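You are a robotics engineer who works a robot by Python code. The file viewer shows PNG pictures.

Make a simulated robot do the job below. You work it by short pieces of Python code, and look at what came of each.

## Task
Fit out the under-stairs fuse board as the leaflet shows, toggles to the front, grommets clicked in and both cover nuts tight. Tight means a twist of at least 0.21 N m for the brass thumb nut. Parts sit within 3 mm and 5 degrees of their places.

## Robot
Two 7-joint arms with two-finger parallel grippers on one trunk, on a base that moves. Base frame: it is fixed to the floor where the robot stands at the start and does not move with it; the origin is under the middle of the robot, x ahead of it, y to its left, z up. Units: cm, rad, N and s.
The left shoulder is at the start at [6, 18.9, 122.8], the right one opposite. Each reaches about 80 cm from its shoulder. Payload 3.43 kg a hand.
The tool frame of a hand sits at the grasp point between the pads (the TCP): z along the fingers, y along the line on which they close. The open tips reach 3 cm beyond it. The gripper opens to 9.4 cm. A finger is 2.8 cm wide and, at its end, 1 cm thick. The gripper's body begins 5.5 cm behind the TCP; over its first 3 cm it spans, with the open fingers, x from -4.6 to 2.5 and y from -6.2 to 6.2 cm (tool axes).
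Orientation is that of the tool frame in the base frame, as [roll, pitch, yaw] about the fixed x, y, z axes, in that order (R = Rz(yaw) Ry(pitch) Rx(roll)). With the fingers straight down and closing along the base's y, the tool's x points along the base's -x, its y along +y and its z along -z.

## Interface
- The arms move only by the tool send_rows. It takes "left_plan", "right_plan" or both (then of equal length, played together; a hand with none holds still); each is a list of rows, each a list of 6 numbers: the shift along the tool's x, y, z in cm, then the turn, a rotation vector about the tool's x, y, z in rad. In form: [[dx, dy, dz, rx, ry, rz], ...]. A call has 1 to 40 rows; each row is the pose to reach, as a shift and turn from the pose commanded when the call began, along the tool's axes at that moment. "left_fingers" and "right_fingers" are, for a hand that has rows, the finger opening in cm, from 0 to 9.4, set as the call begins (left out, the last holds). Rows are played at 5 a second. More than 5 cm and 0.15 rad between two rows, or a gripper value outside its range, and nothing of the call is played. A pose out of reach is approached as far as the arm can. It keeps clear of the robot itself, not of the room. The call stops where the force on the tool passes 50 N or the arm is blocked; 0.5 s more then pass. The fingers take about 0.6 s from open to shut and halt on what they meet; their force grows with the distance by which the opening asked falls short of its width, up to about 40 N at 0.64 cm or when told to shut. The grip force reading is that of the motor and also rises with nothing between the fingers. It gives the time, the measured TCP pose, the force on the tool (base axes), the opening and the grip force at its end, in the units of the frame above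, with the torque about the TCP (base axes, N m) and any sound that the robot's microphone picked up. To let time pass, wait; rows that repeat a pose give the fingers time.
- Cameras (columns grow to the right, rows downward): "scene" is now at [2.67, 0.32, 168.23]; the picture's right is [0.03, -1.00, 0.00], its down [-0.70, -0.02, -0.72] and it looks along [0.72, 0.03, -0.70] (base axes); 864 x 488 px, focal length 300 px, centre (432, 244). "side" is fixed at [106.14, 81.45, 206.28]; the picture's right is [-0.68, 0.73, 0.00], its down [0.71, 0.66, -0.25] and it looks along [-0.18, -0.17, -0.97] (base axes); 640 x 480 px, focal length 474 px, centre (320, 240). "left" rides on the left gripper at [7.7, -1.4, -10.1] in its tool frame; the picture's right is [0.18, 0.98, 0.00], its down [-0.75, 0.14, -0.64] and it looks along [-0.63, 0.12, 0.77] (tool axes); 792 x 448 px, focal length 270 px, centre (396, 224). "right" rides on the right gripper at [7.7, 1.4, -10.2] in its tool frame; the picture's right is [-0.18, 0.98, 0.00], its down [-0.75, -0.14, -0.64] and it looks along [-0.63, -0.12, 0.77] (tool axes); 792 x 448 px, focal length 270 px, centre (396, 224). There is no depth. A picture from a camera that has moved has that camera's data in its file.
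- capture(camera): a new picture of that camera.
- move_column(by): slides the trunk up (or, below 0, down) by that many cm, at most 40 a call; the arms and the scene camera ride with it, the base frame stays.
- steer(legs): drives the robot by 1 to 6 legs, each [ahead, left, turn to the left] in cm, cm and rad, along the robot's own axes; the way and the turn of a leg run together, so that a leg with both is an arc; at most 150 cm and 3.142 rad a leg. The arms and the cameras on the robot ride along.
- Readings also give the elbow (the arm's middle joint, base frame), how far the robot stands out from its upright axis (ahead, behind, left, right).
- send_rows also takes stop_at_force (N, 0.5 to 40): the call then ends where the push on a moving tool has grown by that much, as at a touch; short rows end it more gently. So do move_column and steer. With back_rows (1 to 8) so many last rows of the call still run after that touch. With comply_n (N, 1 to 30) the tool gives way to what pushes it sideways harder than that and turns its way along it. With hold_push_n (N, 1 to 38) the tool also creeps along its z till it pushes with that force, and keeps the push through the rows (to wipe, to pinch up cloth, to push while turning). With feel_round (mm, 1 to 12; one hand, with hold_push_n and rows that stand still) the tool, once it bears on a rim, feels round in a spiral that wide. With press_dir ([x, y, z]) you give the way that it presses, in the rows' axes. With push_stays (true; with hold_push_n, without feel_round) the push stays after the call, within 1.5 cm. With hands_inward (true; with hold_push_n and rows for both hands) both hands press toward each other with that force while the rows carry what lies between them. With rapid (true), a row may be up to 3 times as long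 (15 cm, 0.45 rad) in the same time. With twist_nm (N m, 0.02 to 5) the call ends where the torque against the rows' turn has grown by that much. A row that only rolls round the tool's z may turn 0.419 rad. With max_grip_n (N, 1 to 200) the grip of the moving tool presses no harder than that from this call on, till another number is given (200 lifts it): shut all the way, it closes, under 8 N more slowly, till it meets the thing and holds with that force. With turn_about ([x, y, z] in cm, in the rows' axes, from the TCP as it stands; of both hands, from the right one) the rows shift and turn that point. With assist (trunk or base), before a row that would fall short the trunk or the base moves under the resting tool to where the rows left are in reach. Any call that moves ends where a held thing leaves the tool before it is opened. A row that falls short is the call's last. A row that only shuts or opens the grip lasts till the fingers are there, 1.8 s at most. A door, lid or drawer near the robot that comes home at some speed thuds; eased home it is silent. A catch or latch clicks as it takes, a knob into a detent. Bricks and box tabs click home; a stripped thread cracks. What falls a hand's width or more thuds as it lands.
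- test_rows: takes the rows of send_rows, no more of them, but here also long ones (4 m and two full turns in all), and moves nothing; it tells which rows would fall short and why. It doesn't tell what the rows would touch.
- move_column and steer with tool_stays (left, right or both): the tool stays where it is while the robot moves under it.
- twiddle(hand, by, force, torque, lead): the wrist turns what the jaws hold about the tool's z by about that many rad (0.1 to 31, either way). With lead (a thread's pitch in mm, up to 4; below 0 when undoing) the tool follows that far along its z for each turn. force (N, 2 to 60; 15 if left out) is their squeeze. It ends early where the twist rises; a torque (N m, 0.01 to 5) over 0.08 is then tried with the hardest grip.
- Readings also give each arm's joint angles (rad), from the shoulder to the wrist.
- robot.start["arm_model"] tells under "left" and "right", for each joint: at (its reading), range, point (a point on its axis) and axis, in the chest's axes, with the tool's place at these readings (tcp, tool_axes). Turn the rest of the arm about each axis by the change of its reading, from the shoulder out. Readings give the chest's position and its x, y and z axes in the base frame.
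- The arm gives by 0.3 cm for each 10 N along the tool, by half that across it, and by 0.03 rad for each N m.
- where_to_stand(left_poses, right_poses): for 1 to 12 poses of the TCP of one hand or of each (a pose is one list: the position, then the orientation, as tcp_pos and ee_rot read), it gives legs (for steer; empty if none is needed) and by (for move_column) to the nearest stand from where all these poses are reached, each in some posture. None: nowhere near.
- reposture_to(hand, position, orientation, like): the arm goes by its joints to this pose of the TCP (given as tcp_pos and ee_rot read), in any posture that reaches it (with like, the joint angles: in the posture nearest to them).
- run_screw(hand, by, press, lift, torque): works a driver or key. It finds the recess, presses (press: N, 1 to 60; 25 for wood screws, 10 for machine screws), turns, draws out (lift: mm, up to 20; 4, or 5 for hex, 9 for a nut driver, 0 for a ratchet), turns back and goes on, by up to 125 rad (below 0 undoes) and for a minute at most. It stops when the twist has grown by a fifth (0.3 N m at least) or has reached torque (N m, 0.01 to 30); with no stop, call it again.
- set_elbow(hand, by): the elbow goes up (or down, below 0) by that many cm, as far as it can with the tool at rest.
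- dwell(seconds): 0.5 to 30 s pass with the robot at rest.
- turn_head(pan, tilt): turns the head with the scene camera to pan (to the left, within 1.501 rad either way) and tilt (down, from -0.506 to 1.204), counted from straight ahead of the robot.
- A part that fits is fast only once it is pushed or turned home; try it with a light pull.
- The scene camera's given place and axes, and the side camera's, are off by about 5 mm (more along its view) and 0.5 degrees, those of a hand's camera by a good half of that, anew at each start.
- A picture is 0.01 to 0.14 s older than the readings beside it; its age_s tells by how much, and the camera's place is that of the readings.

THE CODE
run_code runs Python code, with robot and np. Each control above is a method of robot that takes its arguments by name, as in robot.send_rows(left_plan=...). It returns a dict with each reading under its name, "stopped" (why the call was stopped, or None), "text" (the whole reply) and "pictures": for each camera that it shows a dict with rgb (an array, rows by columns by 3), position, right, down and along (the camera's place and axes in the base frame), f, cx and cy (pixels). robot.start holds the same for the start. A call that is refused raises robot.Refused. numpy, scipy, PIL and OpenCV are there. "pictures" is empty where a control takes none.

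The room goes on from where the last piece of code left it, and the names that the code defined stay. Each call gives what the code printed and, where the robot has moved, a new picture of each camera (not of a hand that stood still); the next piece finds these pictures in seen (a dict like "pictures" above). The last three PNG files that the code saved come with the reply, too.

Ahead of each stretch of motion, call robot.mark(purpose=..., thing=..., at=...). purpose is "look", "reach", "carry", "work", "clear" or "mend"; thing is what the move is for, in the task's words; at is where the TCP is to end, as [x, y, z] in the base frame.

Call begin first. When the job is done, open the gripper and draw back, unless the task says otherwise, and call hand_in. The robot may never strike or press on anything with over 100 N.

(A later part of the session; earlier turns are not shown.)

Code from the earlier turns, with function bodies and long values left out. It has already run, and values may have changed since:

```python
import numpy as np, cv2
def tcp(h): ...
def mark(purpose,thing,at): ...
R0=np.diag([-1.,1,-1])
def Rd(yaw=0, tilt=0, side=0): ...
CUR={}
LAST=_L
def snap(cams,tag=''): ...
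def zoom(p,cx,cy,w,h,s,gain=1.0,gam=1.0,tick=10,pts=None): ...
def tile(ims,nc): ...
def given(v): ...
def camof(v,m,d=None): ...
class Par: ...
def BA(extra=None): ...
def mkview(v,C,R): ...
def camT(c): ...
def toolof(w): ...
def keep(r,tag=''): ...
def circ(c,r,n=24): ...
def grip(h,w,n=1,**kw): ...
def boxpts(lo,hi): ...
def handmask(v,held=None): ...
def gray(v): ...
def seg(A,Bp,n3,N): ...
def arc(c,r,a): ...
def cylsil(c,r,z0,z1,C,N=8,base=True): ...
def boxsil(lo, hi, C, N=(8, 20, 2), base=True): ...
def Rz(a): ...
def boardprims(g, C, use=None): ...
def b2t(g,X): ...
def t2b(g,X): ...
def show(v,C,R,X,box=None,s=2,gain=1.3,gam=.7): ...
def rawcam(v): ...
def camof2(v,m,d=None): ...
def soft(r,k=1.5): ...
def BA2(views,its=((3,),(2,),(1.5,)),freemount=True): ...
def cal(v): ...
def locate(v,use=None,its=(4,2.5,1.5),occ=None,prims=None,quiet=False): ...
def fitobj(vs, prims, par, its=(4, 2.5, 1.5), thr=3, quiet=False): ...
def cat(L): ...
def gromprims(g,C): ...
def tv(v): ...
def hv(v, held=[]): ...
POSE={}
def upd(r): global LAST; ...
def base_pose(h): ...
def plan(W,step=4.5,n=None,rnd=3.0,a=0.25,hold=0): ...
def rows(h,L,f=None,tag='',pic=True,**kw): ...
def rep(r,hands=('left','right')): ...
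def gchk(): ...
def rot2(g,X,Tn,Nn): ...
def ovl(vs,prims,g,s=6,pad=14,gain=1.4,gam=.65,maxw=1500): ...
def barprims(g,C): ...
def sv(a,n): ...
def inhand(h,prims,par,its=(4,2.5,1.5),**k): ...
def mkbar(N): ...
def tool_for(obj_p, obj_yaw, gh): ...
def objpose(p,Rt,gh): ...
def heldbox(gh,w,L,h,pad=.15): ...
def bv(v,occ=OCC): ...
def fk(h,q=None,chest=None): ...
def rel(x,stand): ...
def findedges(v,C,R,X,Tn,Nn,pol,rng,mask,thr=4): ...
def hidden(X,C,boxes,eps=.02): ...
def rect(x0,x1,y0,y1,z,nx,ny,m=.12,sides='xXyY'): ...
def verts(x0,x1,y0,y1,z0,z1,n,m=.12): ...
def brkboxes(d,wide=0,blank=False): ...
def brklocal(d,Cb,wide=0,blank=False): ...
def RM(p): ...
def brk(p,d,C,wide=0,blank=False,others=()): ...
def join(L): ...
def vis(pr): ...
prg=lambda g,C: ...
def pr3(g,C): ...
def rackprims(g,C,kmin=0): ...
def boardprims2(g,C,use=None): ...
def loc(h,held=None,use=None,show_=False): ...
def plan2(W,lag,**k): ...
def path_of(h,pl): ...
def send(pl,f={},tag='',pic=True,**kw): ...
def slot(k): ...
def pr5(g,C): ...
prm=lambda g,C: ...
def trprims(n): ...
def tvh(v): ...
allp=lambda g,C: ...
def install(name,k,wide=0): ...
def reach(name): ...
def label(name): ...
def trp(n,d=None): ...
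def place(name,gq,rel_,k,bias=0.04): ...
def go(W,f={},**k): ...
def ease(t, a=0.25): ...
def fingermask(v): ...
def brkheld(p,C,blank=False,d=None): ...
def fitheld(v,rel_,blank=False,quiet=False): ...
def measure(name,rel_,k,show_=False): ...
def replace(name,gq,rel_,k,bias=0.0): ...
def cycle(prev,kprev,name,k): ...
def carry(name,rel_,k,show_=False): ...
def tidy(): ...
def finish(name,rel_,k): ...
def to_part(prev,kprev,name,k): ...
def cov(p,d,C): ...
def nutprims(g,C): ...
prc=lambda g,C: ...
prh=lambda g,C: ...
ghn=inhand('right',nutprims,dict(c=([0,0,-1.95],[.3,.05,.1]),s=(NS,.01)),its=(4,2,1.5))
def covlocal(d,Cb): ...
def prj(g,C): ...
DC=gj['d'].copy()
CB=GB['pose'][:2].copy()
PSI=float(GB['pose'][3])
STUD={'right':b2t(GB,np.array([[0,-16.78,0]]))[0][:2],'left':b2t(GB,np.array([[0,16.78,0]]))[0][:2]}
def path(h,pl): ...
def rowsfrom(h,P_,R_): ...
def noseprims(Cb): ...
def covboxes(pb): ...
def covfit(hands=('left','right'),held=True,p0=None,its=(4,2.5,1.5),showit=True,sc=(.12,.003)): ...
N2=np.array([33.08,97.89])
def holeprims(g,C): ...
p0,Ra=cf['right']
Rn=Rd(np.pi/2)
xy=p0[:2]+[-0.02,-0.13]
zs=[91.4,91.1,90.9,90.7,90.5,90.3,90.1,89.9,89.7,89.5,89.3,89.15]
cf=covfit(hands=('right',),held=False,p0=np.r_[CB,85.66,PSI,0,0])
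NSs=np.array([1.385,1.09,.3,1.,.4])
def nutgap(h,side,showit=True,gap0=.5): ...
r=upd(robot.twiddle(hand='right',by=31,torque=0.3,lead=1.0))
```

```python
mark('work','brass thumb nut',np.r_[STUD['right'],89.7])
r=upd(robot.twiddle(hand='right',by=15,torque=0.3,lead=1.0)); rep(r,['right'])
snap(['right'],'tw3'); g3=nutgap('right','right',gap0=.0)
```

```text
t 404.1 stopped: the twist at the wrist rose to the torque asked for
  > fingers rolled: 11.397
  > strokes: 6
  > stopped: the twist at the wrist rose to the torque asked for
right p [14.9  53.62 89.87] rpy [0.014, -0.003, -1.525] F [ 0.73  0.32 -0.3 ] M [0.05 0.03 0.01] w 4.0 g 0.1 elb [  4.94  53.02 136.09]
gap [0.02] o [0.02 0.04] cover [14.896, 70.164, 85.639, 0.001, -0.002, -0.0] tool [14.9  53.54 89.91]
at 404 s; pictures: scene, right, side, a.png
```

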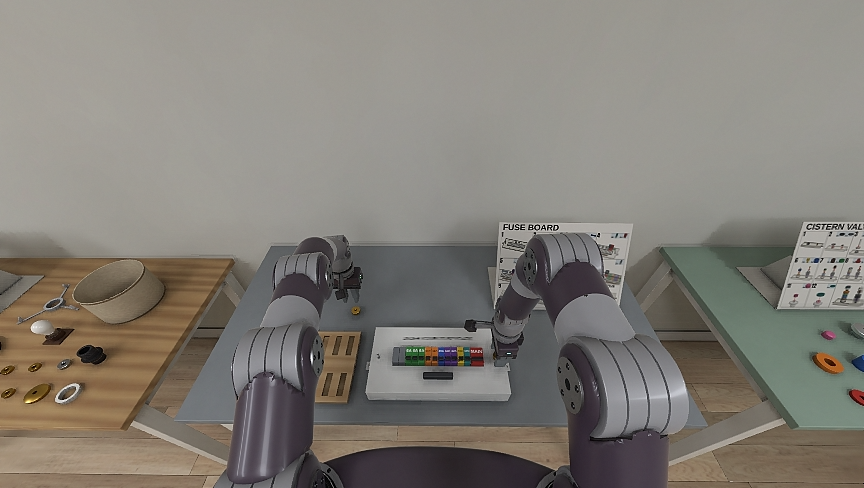

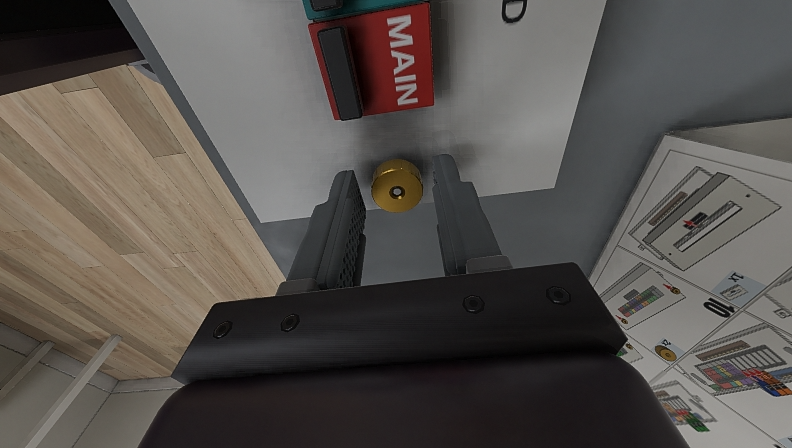

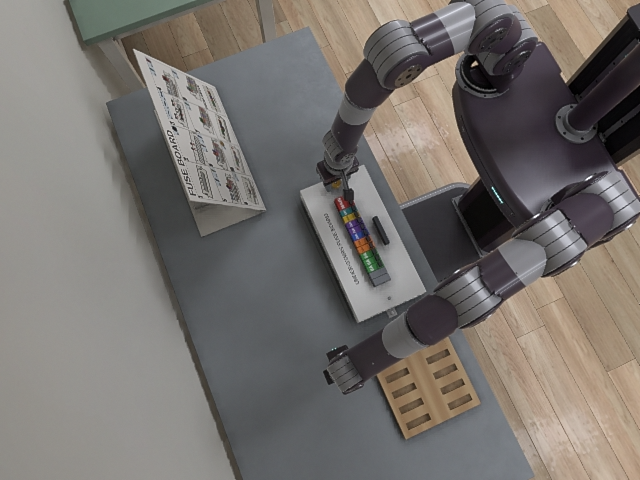

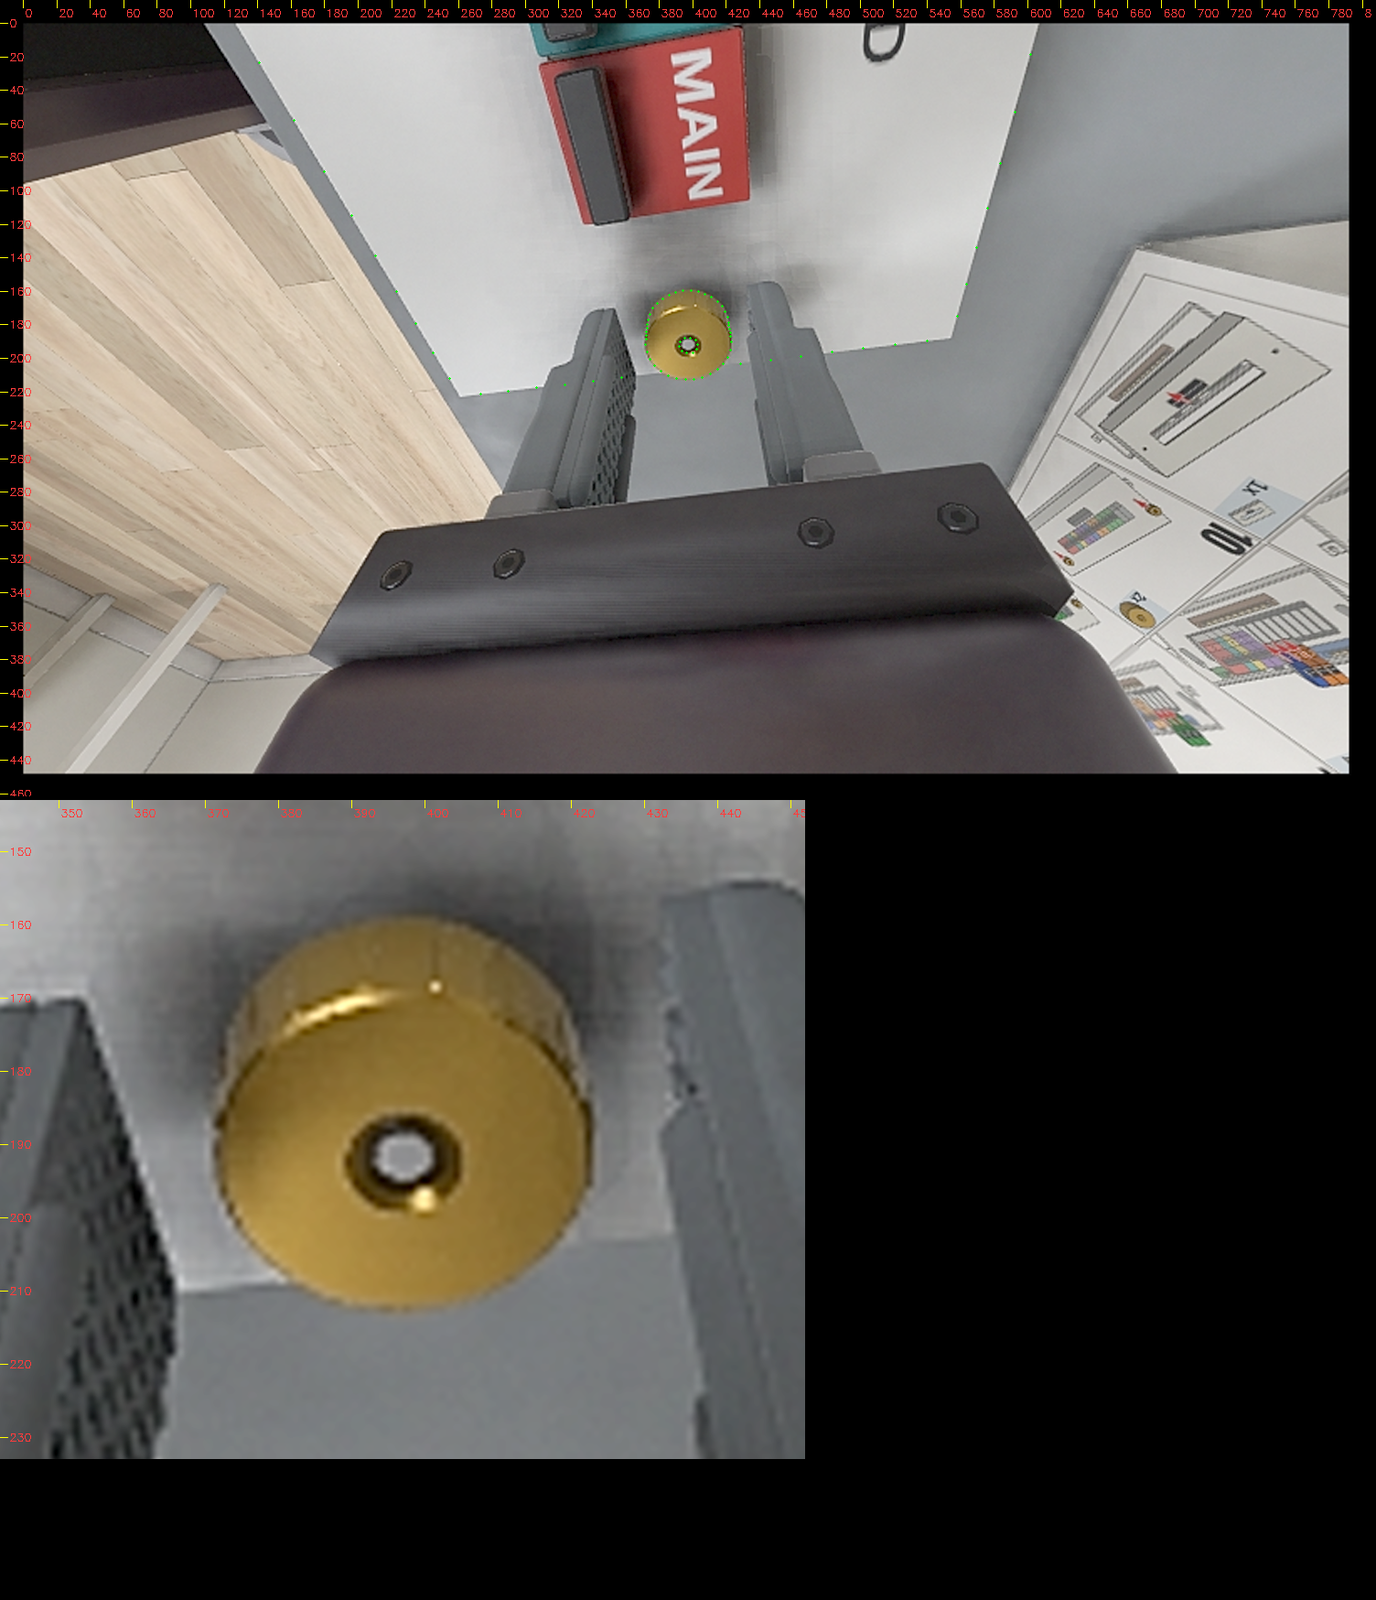

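```python
snap(['left'],'n2h2'); v=CUR['left']; gn2=fitobj([tv(v)],nutprims,{'c':([*N2,81.7],[.5,.5,.03]),'s':(ghn['s'],.02)})
pL,RL_=toolof(cal(v)); print(pL); POSE['left']=(pL+[.04,0,-.04],RL_)
pR,RR=tcp('right'); tg=np.r_[gn2['c'][:2],83.62]
a=plan({'left':[(tg,Rd(0))]},n=8)['left_plan']
b=plan({'right':[(pR+[0,0,6],None),([10,46,103],Rd(-.6))]},n=11,rnd=3)['right_plan']
a=[[0.]*6]*1+a; a+=[a[-1]]*(len(b)-len(a)); pl={'left_plan':a,'right_plan':b}
print(np.round(np.diff(np.array(b)[:,5]),3))
t_=robot.test_rows(**pl)['text']; assert t_.startswith('every'),t_
mark('reach','second brass thumb nut',tg)
r=send(pl,{'left':4.6},tag='n2g')
gl=inhand('left',nutprims,{'c':([0,0,-1.92],[.3,.3,.1]),'s':(NSs,.02)})
```

```text
fit n [48] med [0.19]
   c [33.136, 97.925, 81.702] +- [0.017, 0.01, 0.03]
   s [1.396, 1.087, 0.304, 1.0, 0.4] +- [0.008, 0.019, 0.014, 0.02, 0.02]
[32.9  97.92 91.24]
[ 0.   -0.09 -0.13 -0.13 -0.13 -0.13 -0.13 -0.1  -0.05 -0.01]
t 406.8 stopped: None
left p [33.15 98.   83.57] rpy [-0.001, 0.0, -0.004] F [-0.4  -0.83 -0.1 ] M [ 0.02 -0.01 -0.02] w 4.56 g 0.0 elb [  9.81  94.24 118.62]
right p [  9.94  45.88 102.95] rpy [0.002, -0.002, -0.604] F [-0.95 -0.08  0.4 ] M [-0.01 -0.03  0.  ] w 4.0 g 0.1 elb [ -3.84  48.15 147.13]
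fit n [44] med [0.13]
   c [-0.011, -0.085, -1.905] +- [0.054, 0.012, 0.083]
   s [1.399, 1.083, 0.287, 1.0, 0.4] +- [0.011, 0.019, 0.015, 0.02, 0.02]
at 407 s; pictures: scene, right, left, side
```

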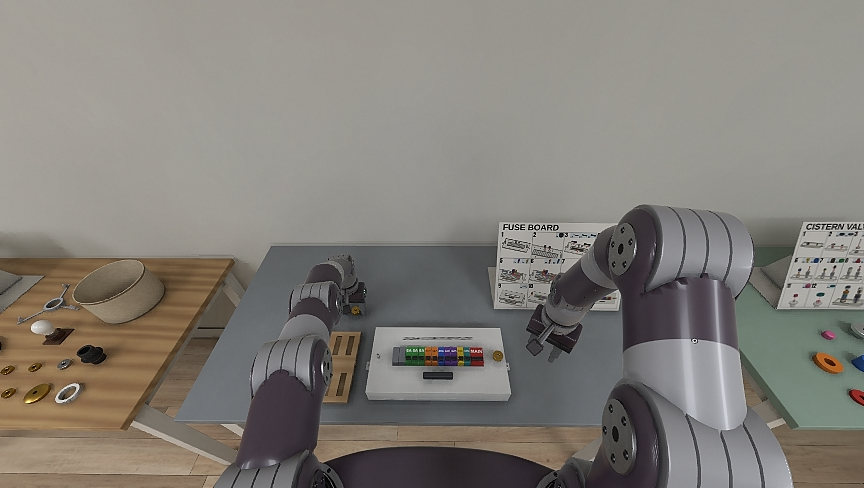

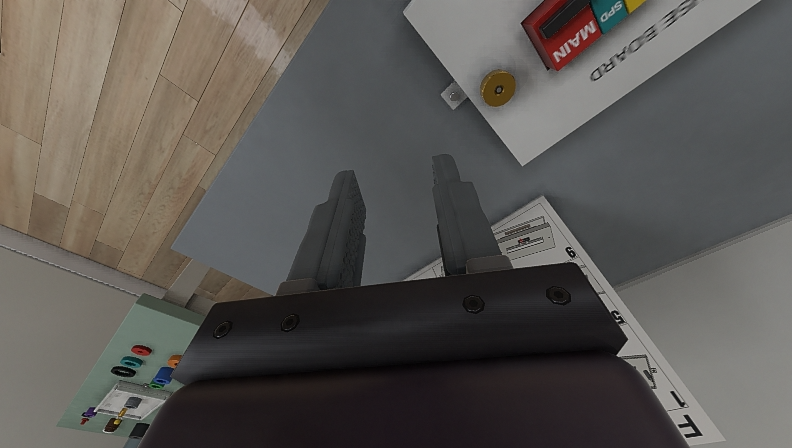

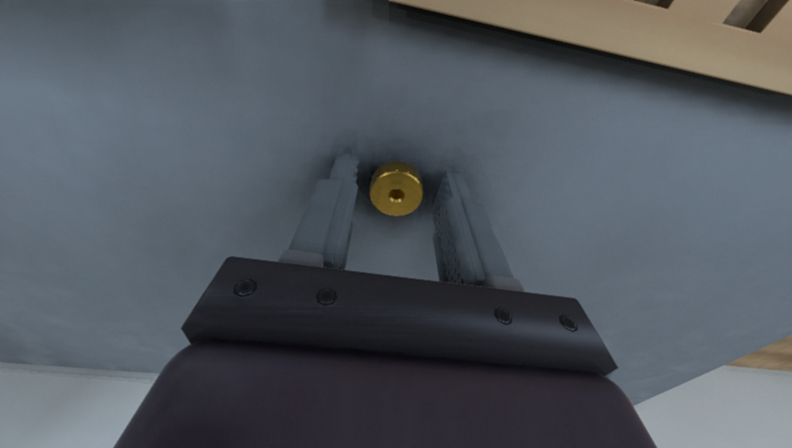

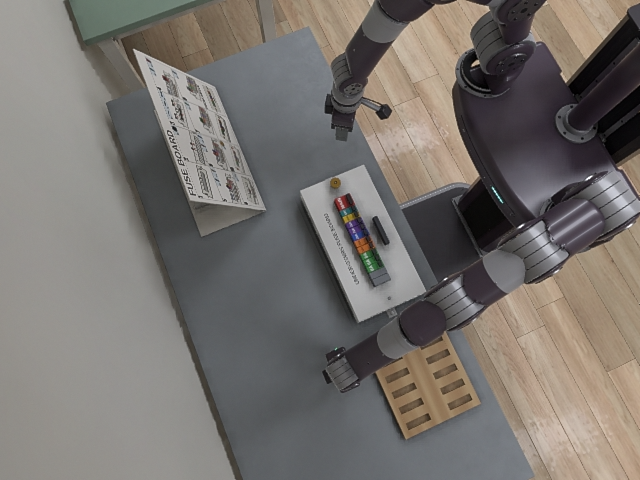

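```python
mark('reach','second brass thumb nut',tcp('left')[0])
r=grip('left',0.0)
assert 2.4<LAST['left_width']<2.9
pL,RL_=tcp('left'); YL=1.3
tg=np.r_[STUD['left'],92.0]
W={'left':[(pL+[0,0,2.5],None),(np.r_[pL[:2]+[-2,-1.2],92.0],Rd(.3)),(np.r_[STUD['left']+[1.5,.9],93.6],Rd(YL-.1)),(tg,Rd(YL))]}
pl=plan(W,n=16,rnd=2.5); print(path('left',pl)); print(np.round(np.diff(np.array(pl['left_plan'])[:,5]),3))
t_=robot.test_rows(**pl)['text']; assert t_.startswith('every'),t_
mark('carry','second brass thumb nut',tg)
r=send(pl,tag='n2s')
gl=inhand('left',nutprims,{'c':([0,0,-1.92],[.3,.3,.05]),'s':(NSs,.02)})
cf=covfit(hands=('left',),held=False,p0=np.r_[CB,85.66,PSI,0,0])
```

```text
t 407.3 stopped: None
left p [33.15 97.97 83.55] rpy [-0.002, 0.002, -0.002] F [-0.2 -0.3 -0.2] M [-0.03  0.01  0.  ] w 2.65 g 40.0 elb [  9.5   94.18 118.1 ]
[[33.15 97.97 84.23]
 [33.06 97.92 86.09]
 [32.43 97.54 88.18]
 [31.67 97.08 90.44]
 [30.51 96.39 91.97]
 [28.67 95.29 92.27]
 [26.79 94.16 92.47]
 [24.9  93.02 92.68]
 [23.02 91.89 92.88]
 [21.13 90.76 93.08]
 [19.24 89.63 93.29]
 [17.45 88.56 93.48]
 [16.06 87.73 93.2 ]
 [15.25 87.24 92.42]
 [14.91 87.03 92.05]
 [14.86 87.   92.  ]]
[-0.01 -0.1  -0.12 -0.12 -0.12 -0.12 -0.12 -0.12 -0.12 -0.12 -0.11 -0.09 -0.05 -0.02 -0.  ]
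t 411.7 stopped: None
left p [14.76 87.11 91.96] rpy [-0.001, -0.005, 1.3] F [-0.41 -0.07 -0.9 ] M [-0.01 -0.03 -0.01] w 2.65 g 39.8 elb [  4.12  87.57 137.68]
fit n [21] med [0.08]
   c [0.059, 0.015, -1.919] +- [0.032, 0.018, 0.048]
   s [1.388, 1.088, 0.295, 1.0, 0.4] +- [0.01, 0.019, 0.015, 0.02, 0.02]
n {'left': (13, 27)} med [0.15]
   left [0.088, -0.014, 0.003, 0.0, -0.0, -0.001]
   c [14.837, 70.272, 85.733, -0.001, -0.0, -0.008]
   d [18.974, 9.505, 4.181, 2.418, 12.689, 16.785, 0.33, -6.155, -4.822, 3.919, 1.841]
cover in board frame [-0.081, 0.05, 5.172] dyaw -0.0044 roll,pitch [-0.0, -0.0079] z 85.733
left tool [14.865, 87.032, 92.006] [-0.0011, -0.0044, 1.3009] read [14.76 87.11 91.96]
at 412 s; pictures: scene, left, side, b.png
```

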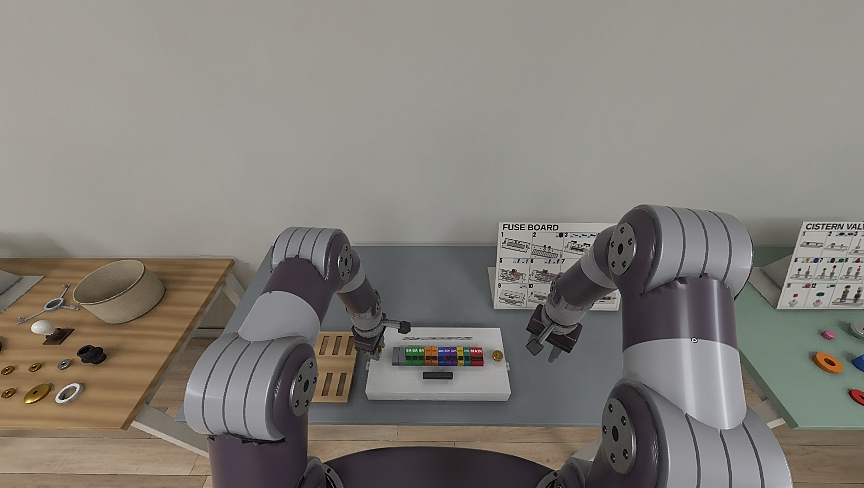

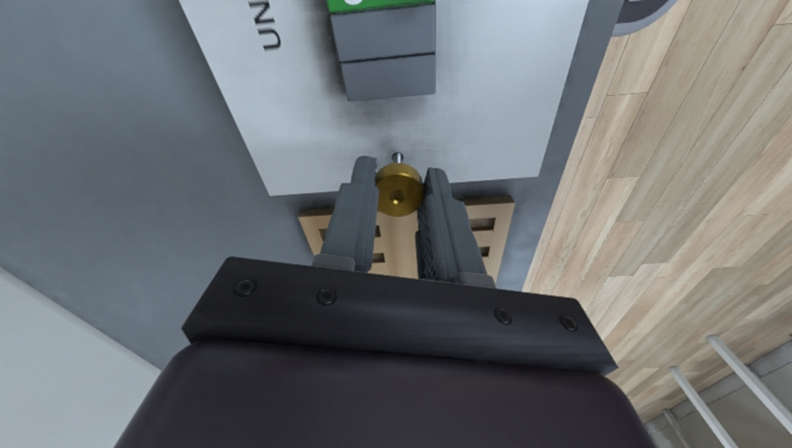

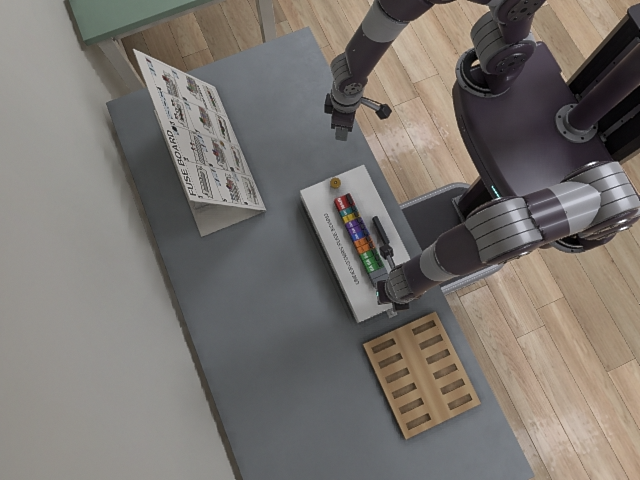

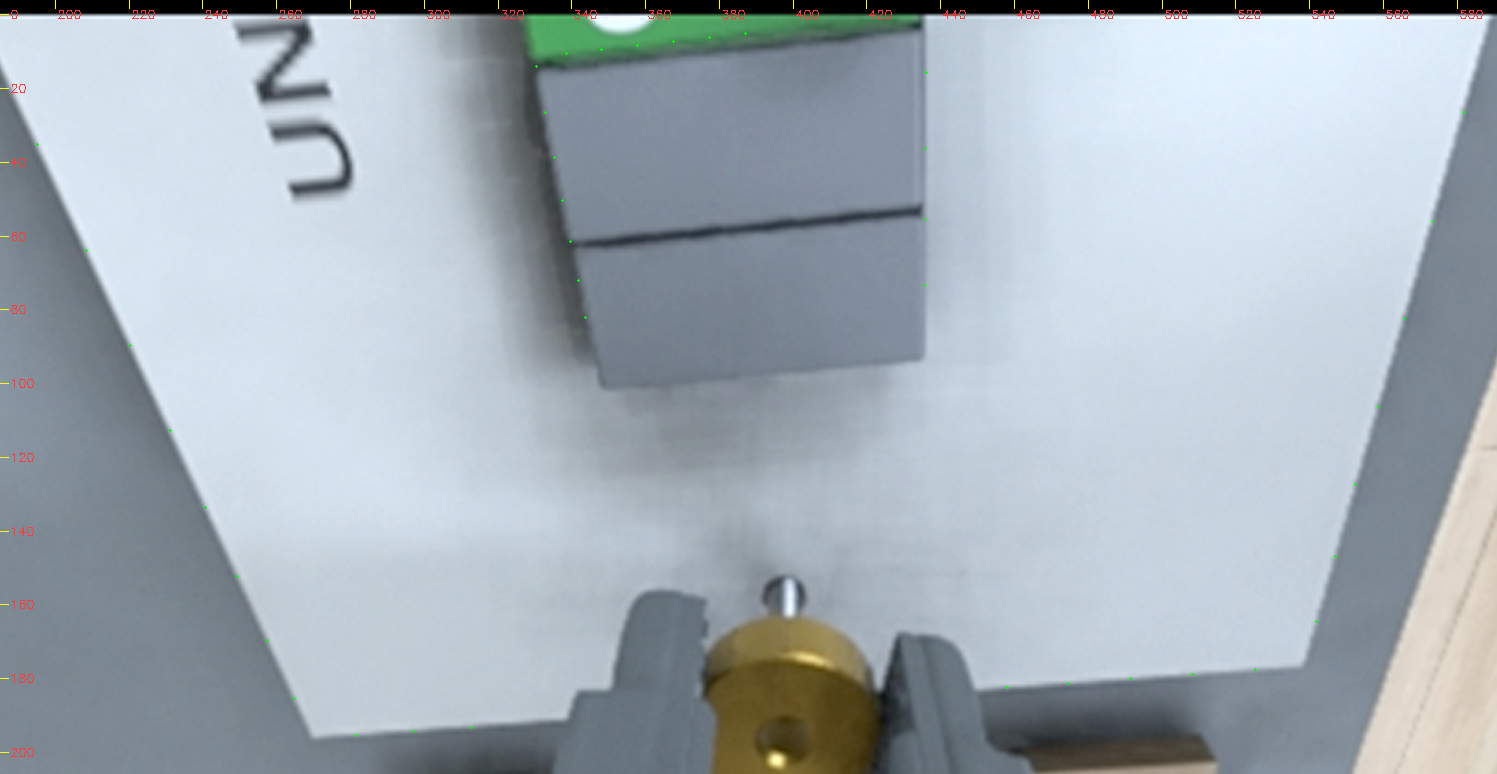

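```python
v=CUR['left']; vv=hv(v); m=np.zeros_like(vv[3]); m[161:,:]=1
gh_=fitobj([(v,vv[1],vv[2],m)],holeprims,{'c':([0,0,85.68-91.99],[.3,.3,.02]),'r':([.39],[.02])},its=(2,1.5,1.2))
sv(tile([ovl([vv],holeprims,gh_,s=24,pad=10,gain=1,gam=1)[0],ovl([vv],nutprims,gl,s=10)[0]],2),'a.png')
H=cf['left'][1]@R0
print('hole',cf['left'][0]+H@gh_['c'],'nut',cf['left'][0]+H@gl['c'],'stud model',STUD['left'])
```

```text
fit n [15] med [0.11]
   c [-0.016, 0.001, -6.31] +- [0.022, 0.013, 0.02]
   r [0.393] +- [0.01]
hole [14.87 87.04 85.7 ] nut [14.87 87.1  90.09] stud model [14.86 87.  ]
at 412 s; pictures: a.png
```

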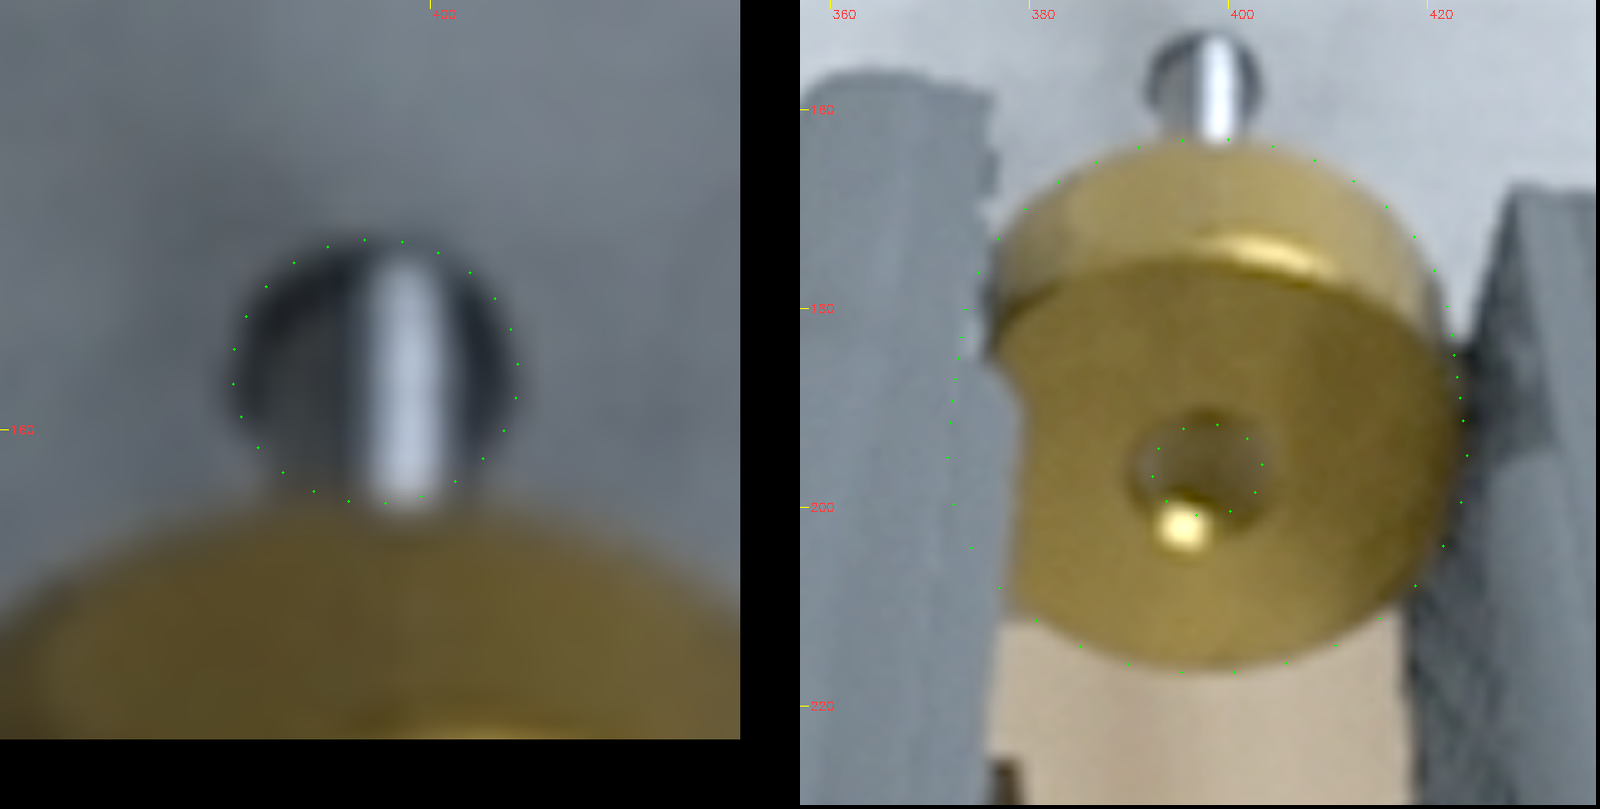

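```python
POSE['left']=cf['left']; p0,Ra=cf['left']; xy=p0[:2]+[0,-0.06]
zs=[91.6,91.25,90.95,90.7,90.5,90.3,90.1,89.9,89.7,89.5,89.3]
mark('carry','second brass thumb nut',np.r_[xy,89.9])
r=rows('left',[(np.r_[xy,z],Rd(YL)) for z in zs],stop_at_force=5,tag='n2d')
g0=nutgap('left','left',gap0=max(.3,tcp('left')[0][2]-3.65-85.7))
```

```text
t 414.3 stopped: stopped in row 10 (left hand): the force on the tool changed by as much as was asked; the commanded pose now lies on the row's line, as far along as the tool got
left p [14.88 86.91 89.71] rpy [-0.006, 0.003, 1.302] F [ 0.39 -0.16 -0.1 ] M [ 0.01 -0.01  0.03] w 2.59 g 39.7 elb [  4.93  87.67 136.07]
gap [0.44] o [-0.   -0.01] cover [14.86, 70.214, 85.706, 0.004, 0.001, -0.001] tool [14.77 86.98 89.8 ]
at 414 s; pictures: scene, left, side, a.png
```

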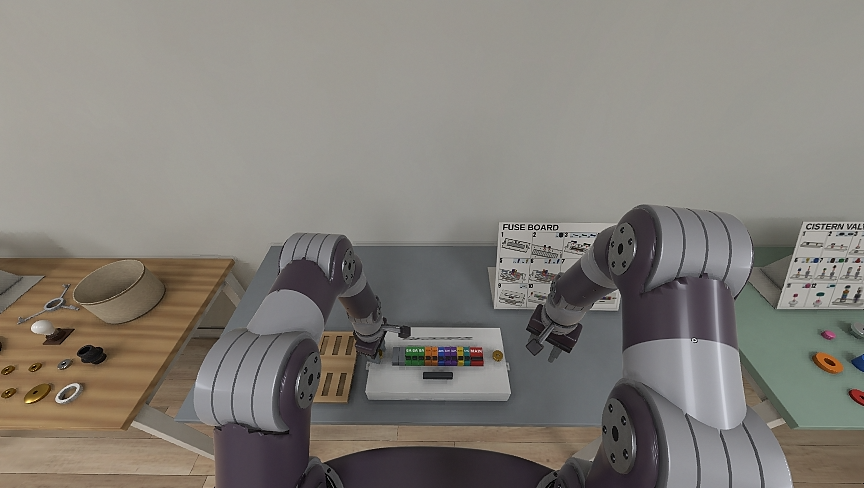

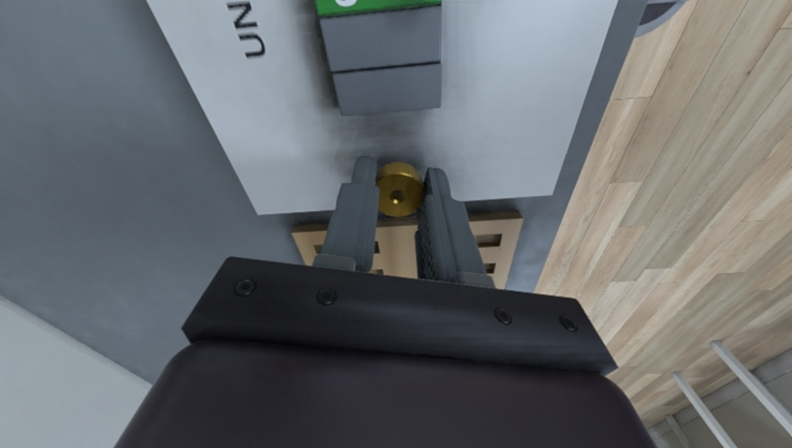

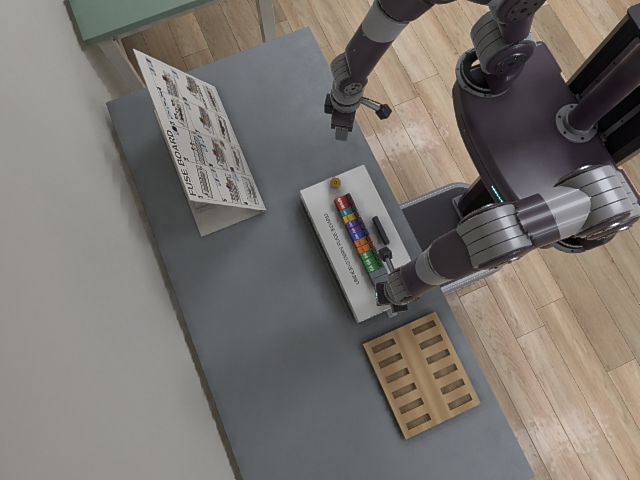

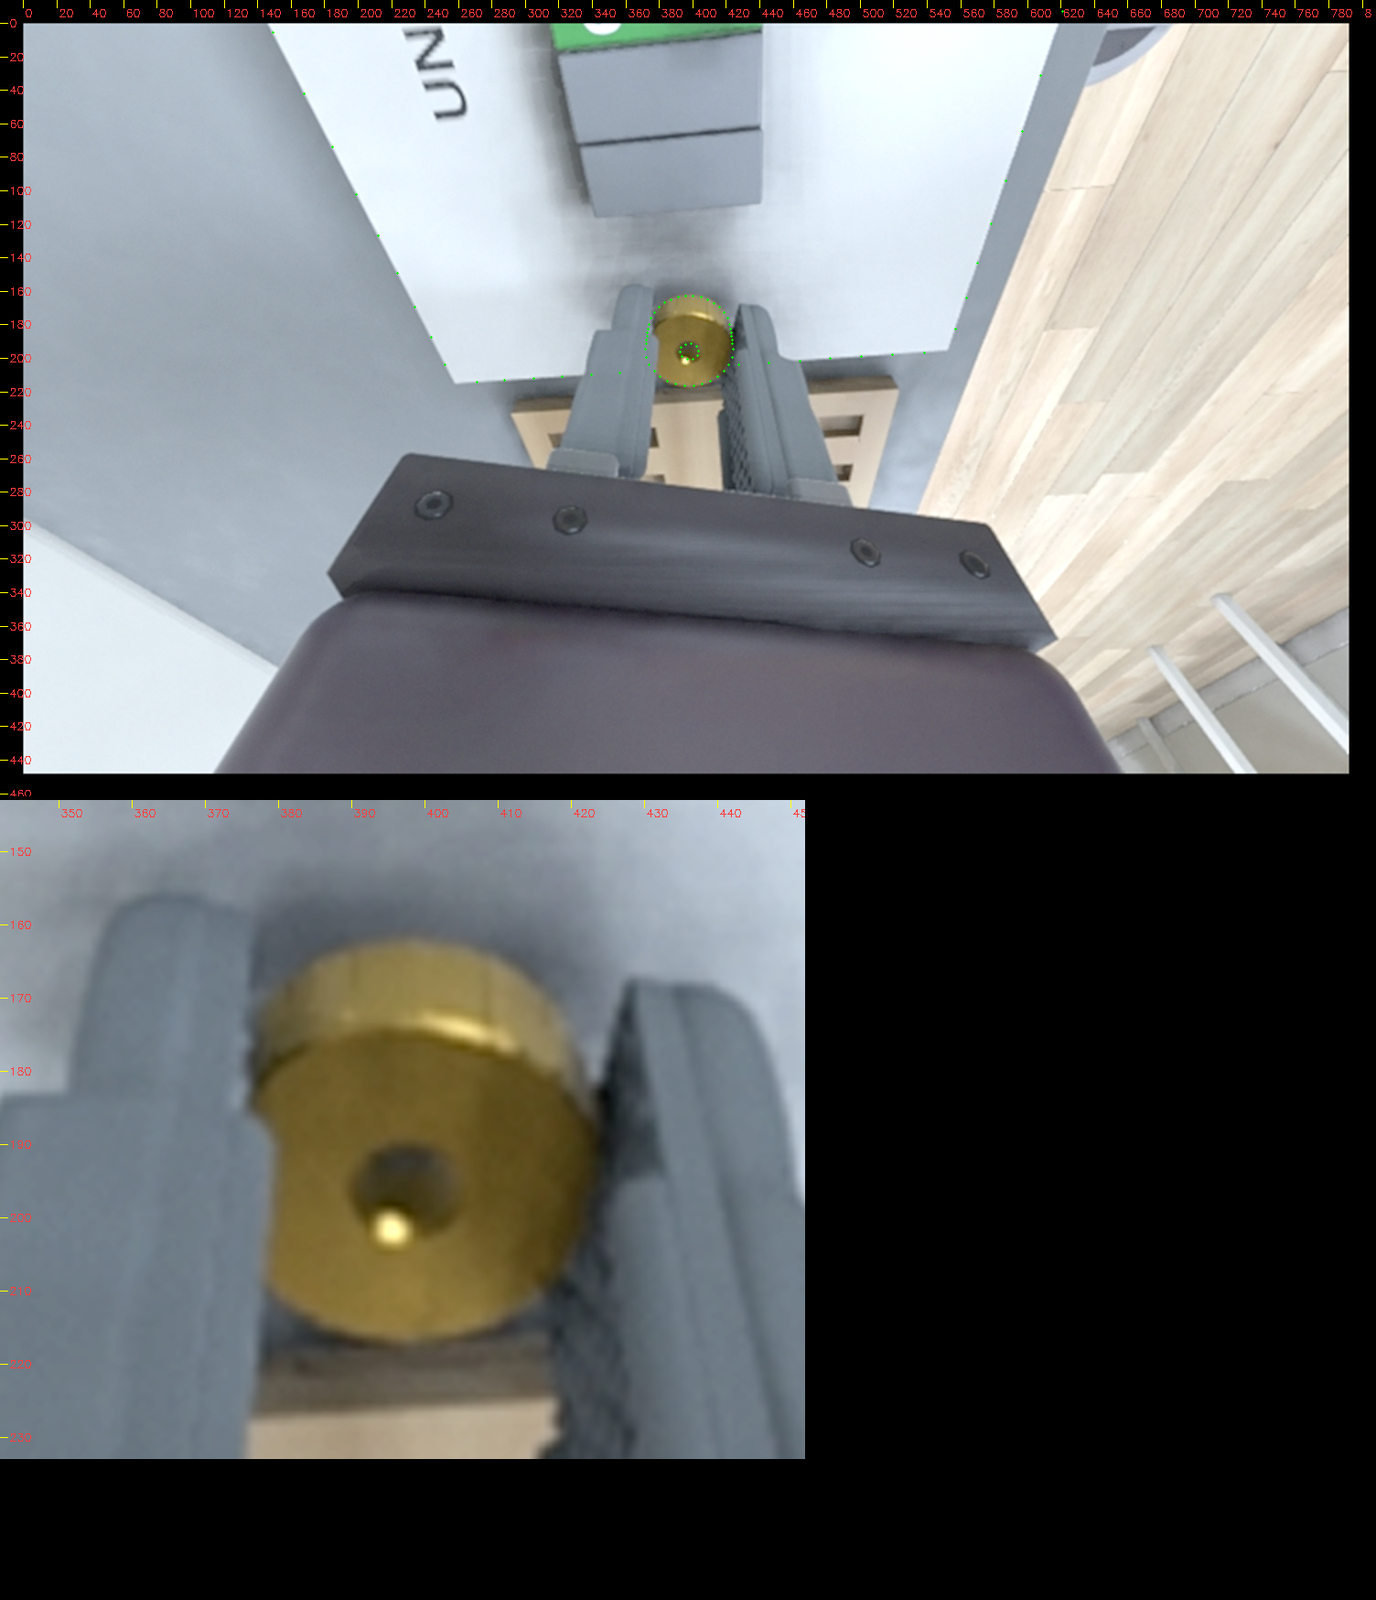

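```python
mark('work','second brass thumb nut',np.r_[STUD['left'],89.4])
r=upd(robot.twiddle(hand='left',by=31,torque=0.3,lead=1.0)); rep(r,['left'])
snap(['left'],'tw4'); g2=nutgap('left','left',gap0=.15)
```

```text
t 474.6 stopped: None
  > fingers rolled: 19.722
  > strokes: 7
left p [14.77 87.06 89.55] rpy [-0.001, -0.007, -2.722] F [-0.22  0.01 -0.2 ] M [-0.02  0.    0.02] w 4.16 g 0.1 elb [  4.82  87.82 135.41]
gap [0.12] o [0.01 0.01] cover [14.79, 70.181, 85.74, 0.002, -0.0, 0.0] tool [14.77 86.99 89.63]
at 475 s; pictures: scene, left, side, a.png
```

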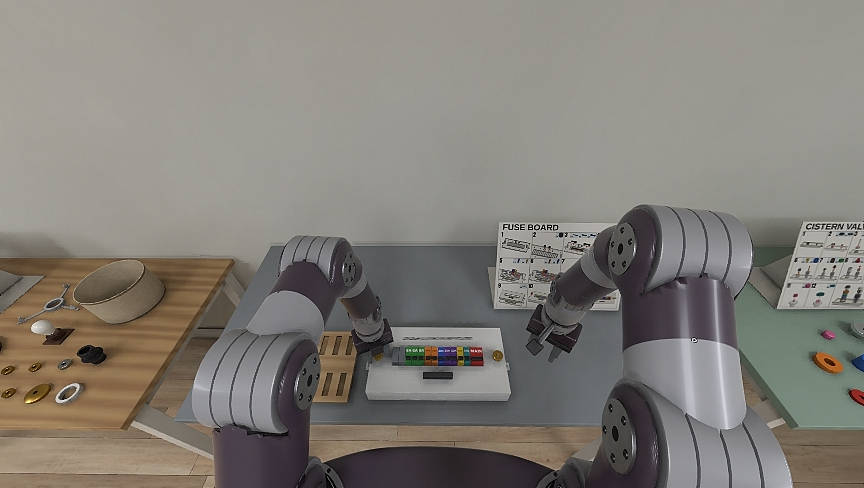

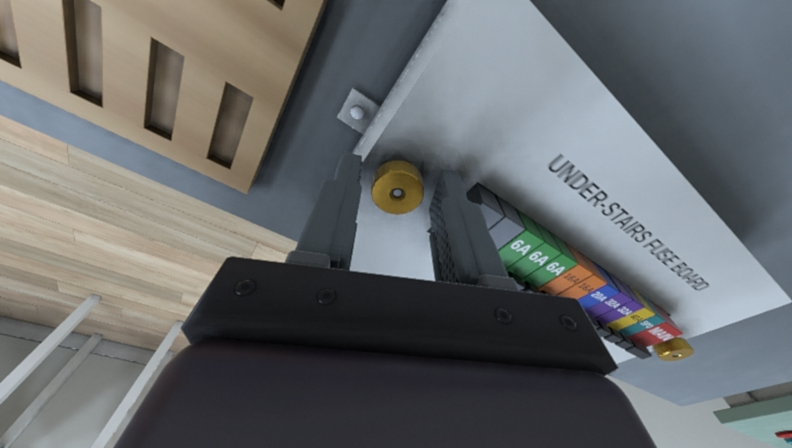

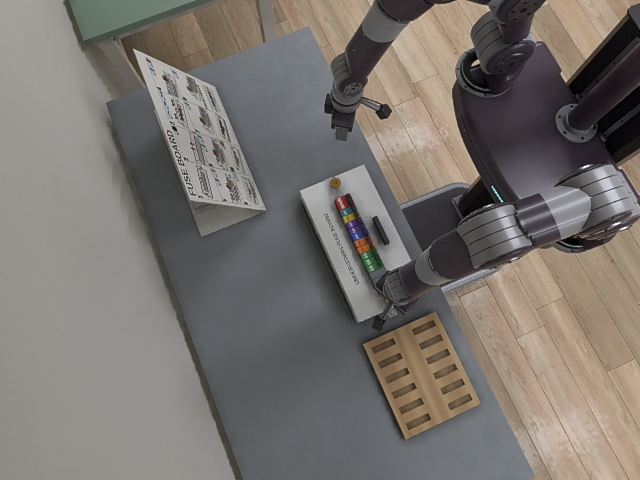

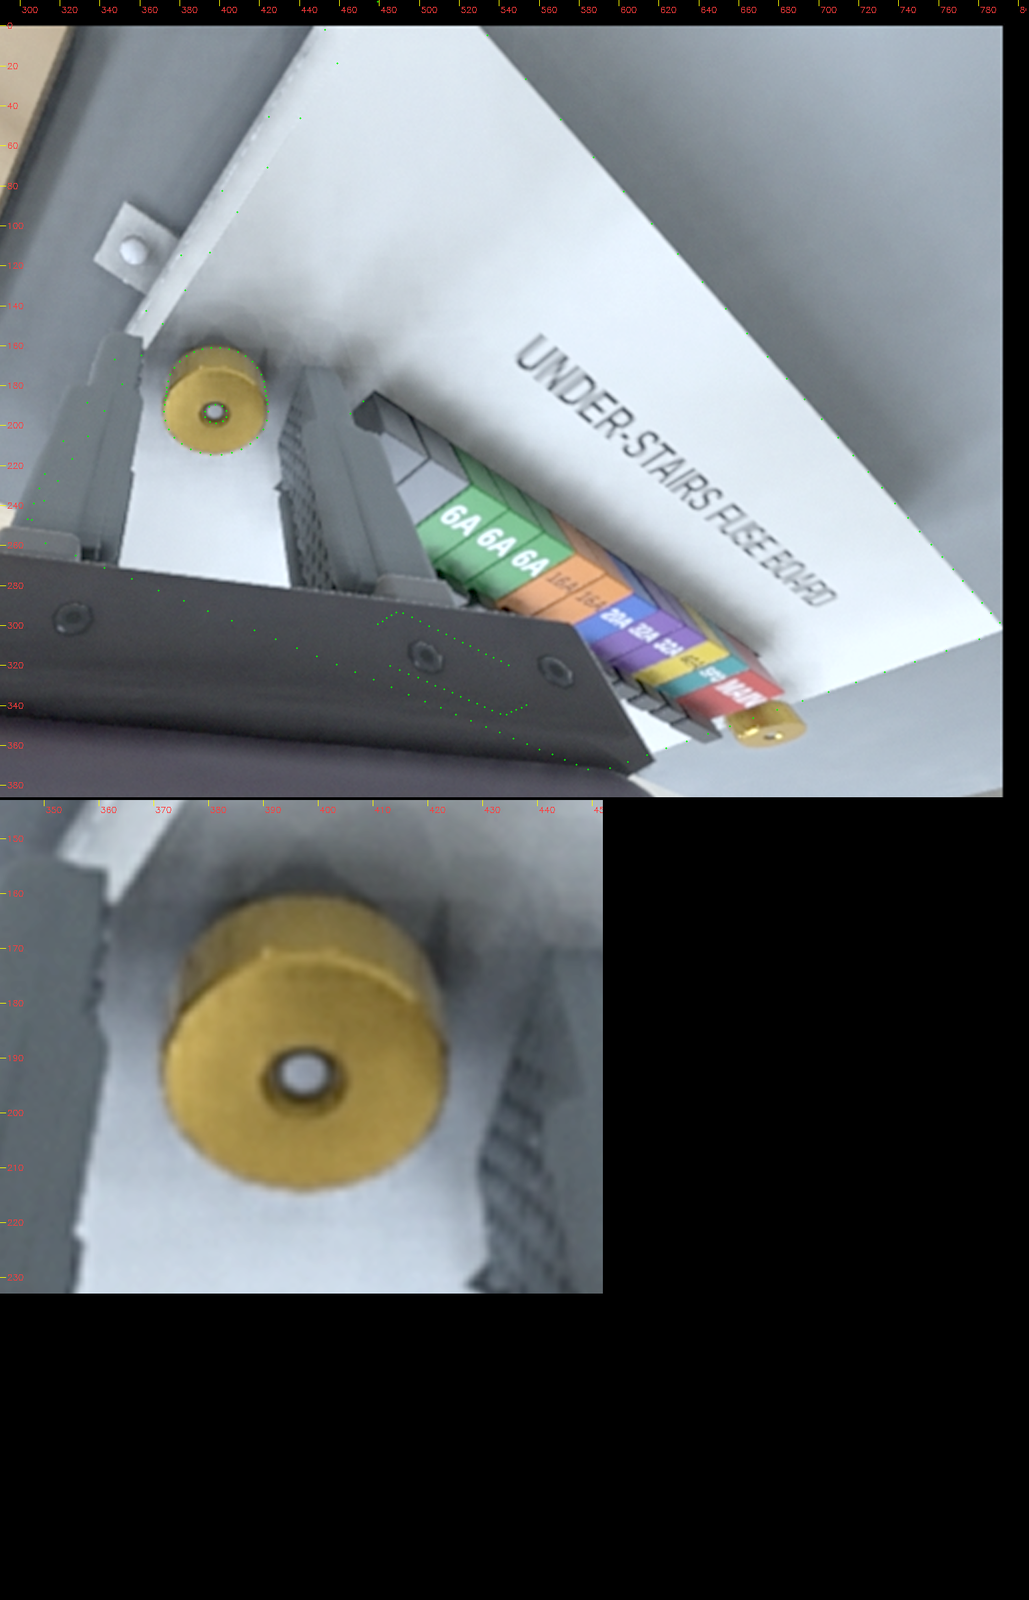

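```python
mark('work','second brass thumb nut',np.r_[STUD['left'],89.5])
r=upd(robot.twiddle(hand='left',by=20,torque=0.3,lead=1.0)); rep(r,['left'])
snap(['left'],'tw5'); g3=nutgap('left','left',gap0=.0)
```

```text
t 518.9 stopped: the twist at the wrist rose to the torque asked for
  > fingers rolled: 7.156
  > strokes: 5
  > stopped: the twist at the wrist rose to the torque asked for
left p [14.75 87.07 89.54] rpy [-0.003, 0.009, -0.522] F [-0.54 -0.02  0.5 ] M [ 0.   -0.01  0.  ] w 4.01 g 0.1 elb [  4.94  87.91 135.7 ]
gap [0.11] o [-0.02 -0.08] cover [14.883, 70.325, 85.705, 0.002, -0.005, -0.003] tool [14.83 87.03 89.59]
at 519 s; pictures: scene, left, side, a.png
```

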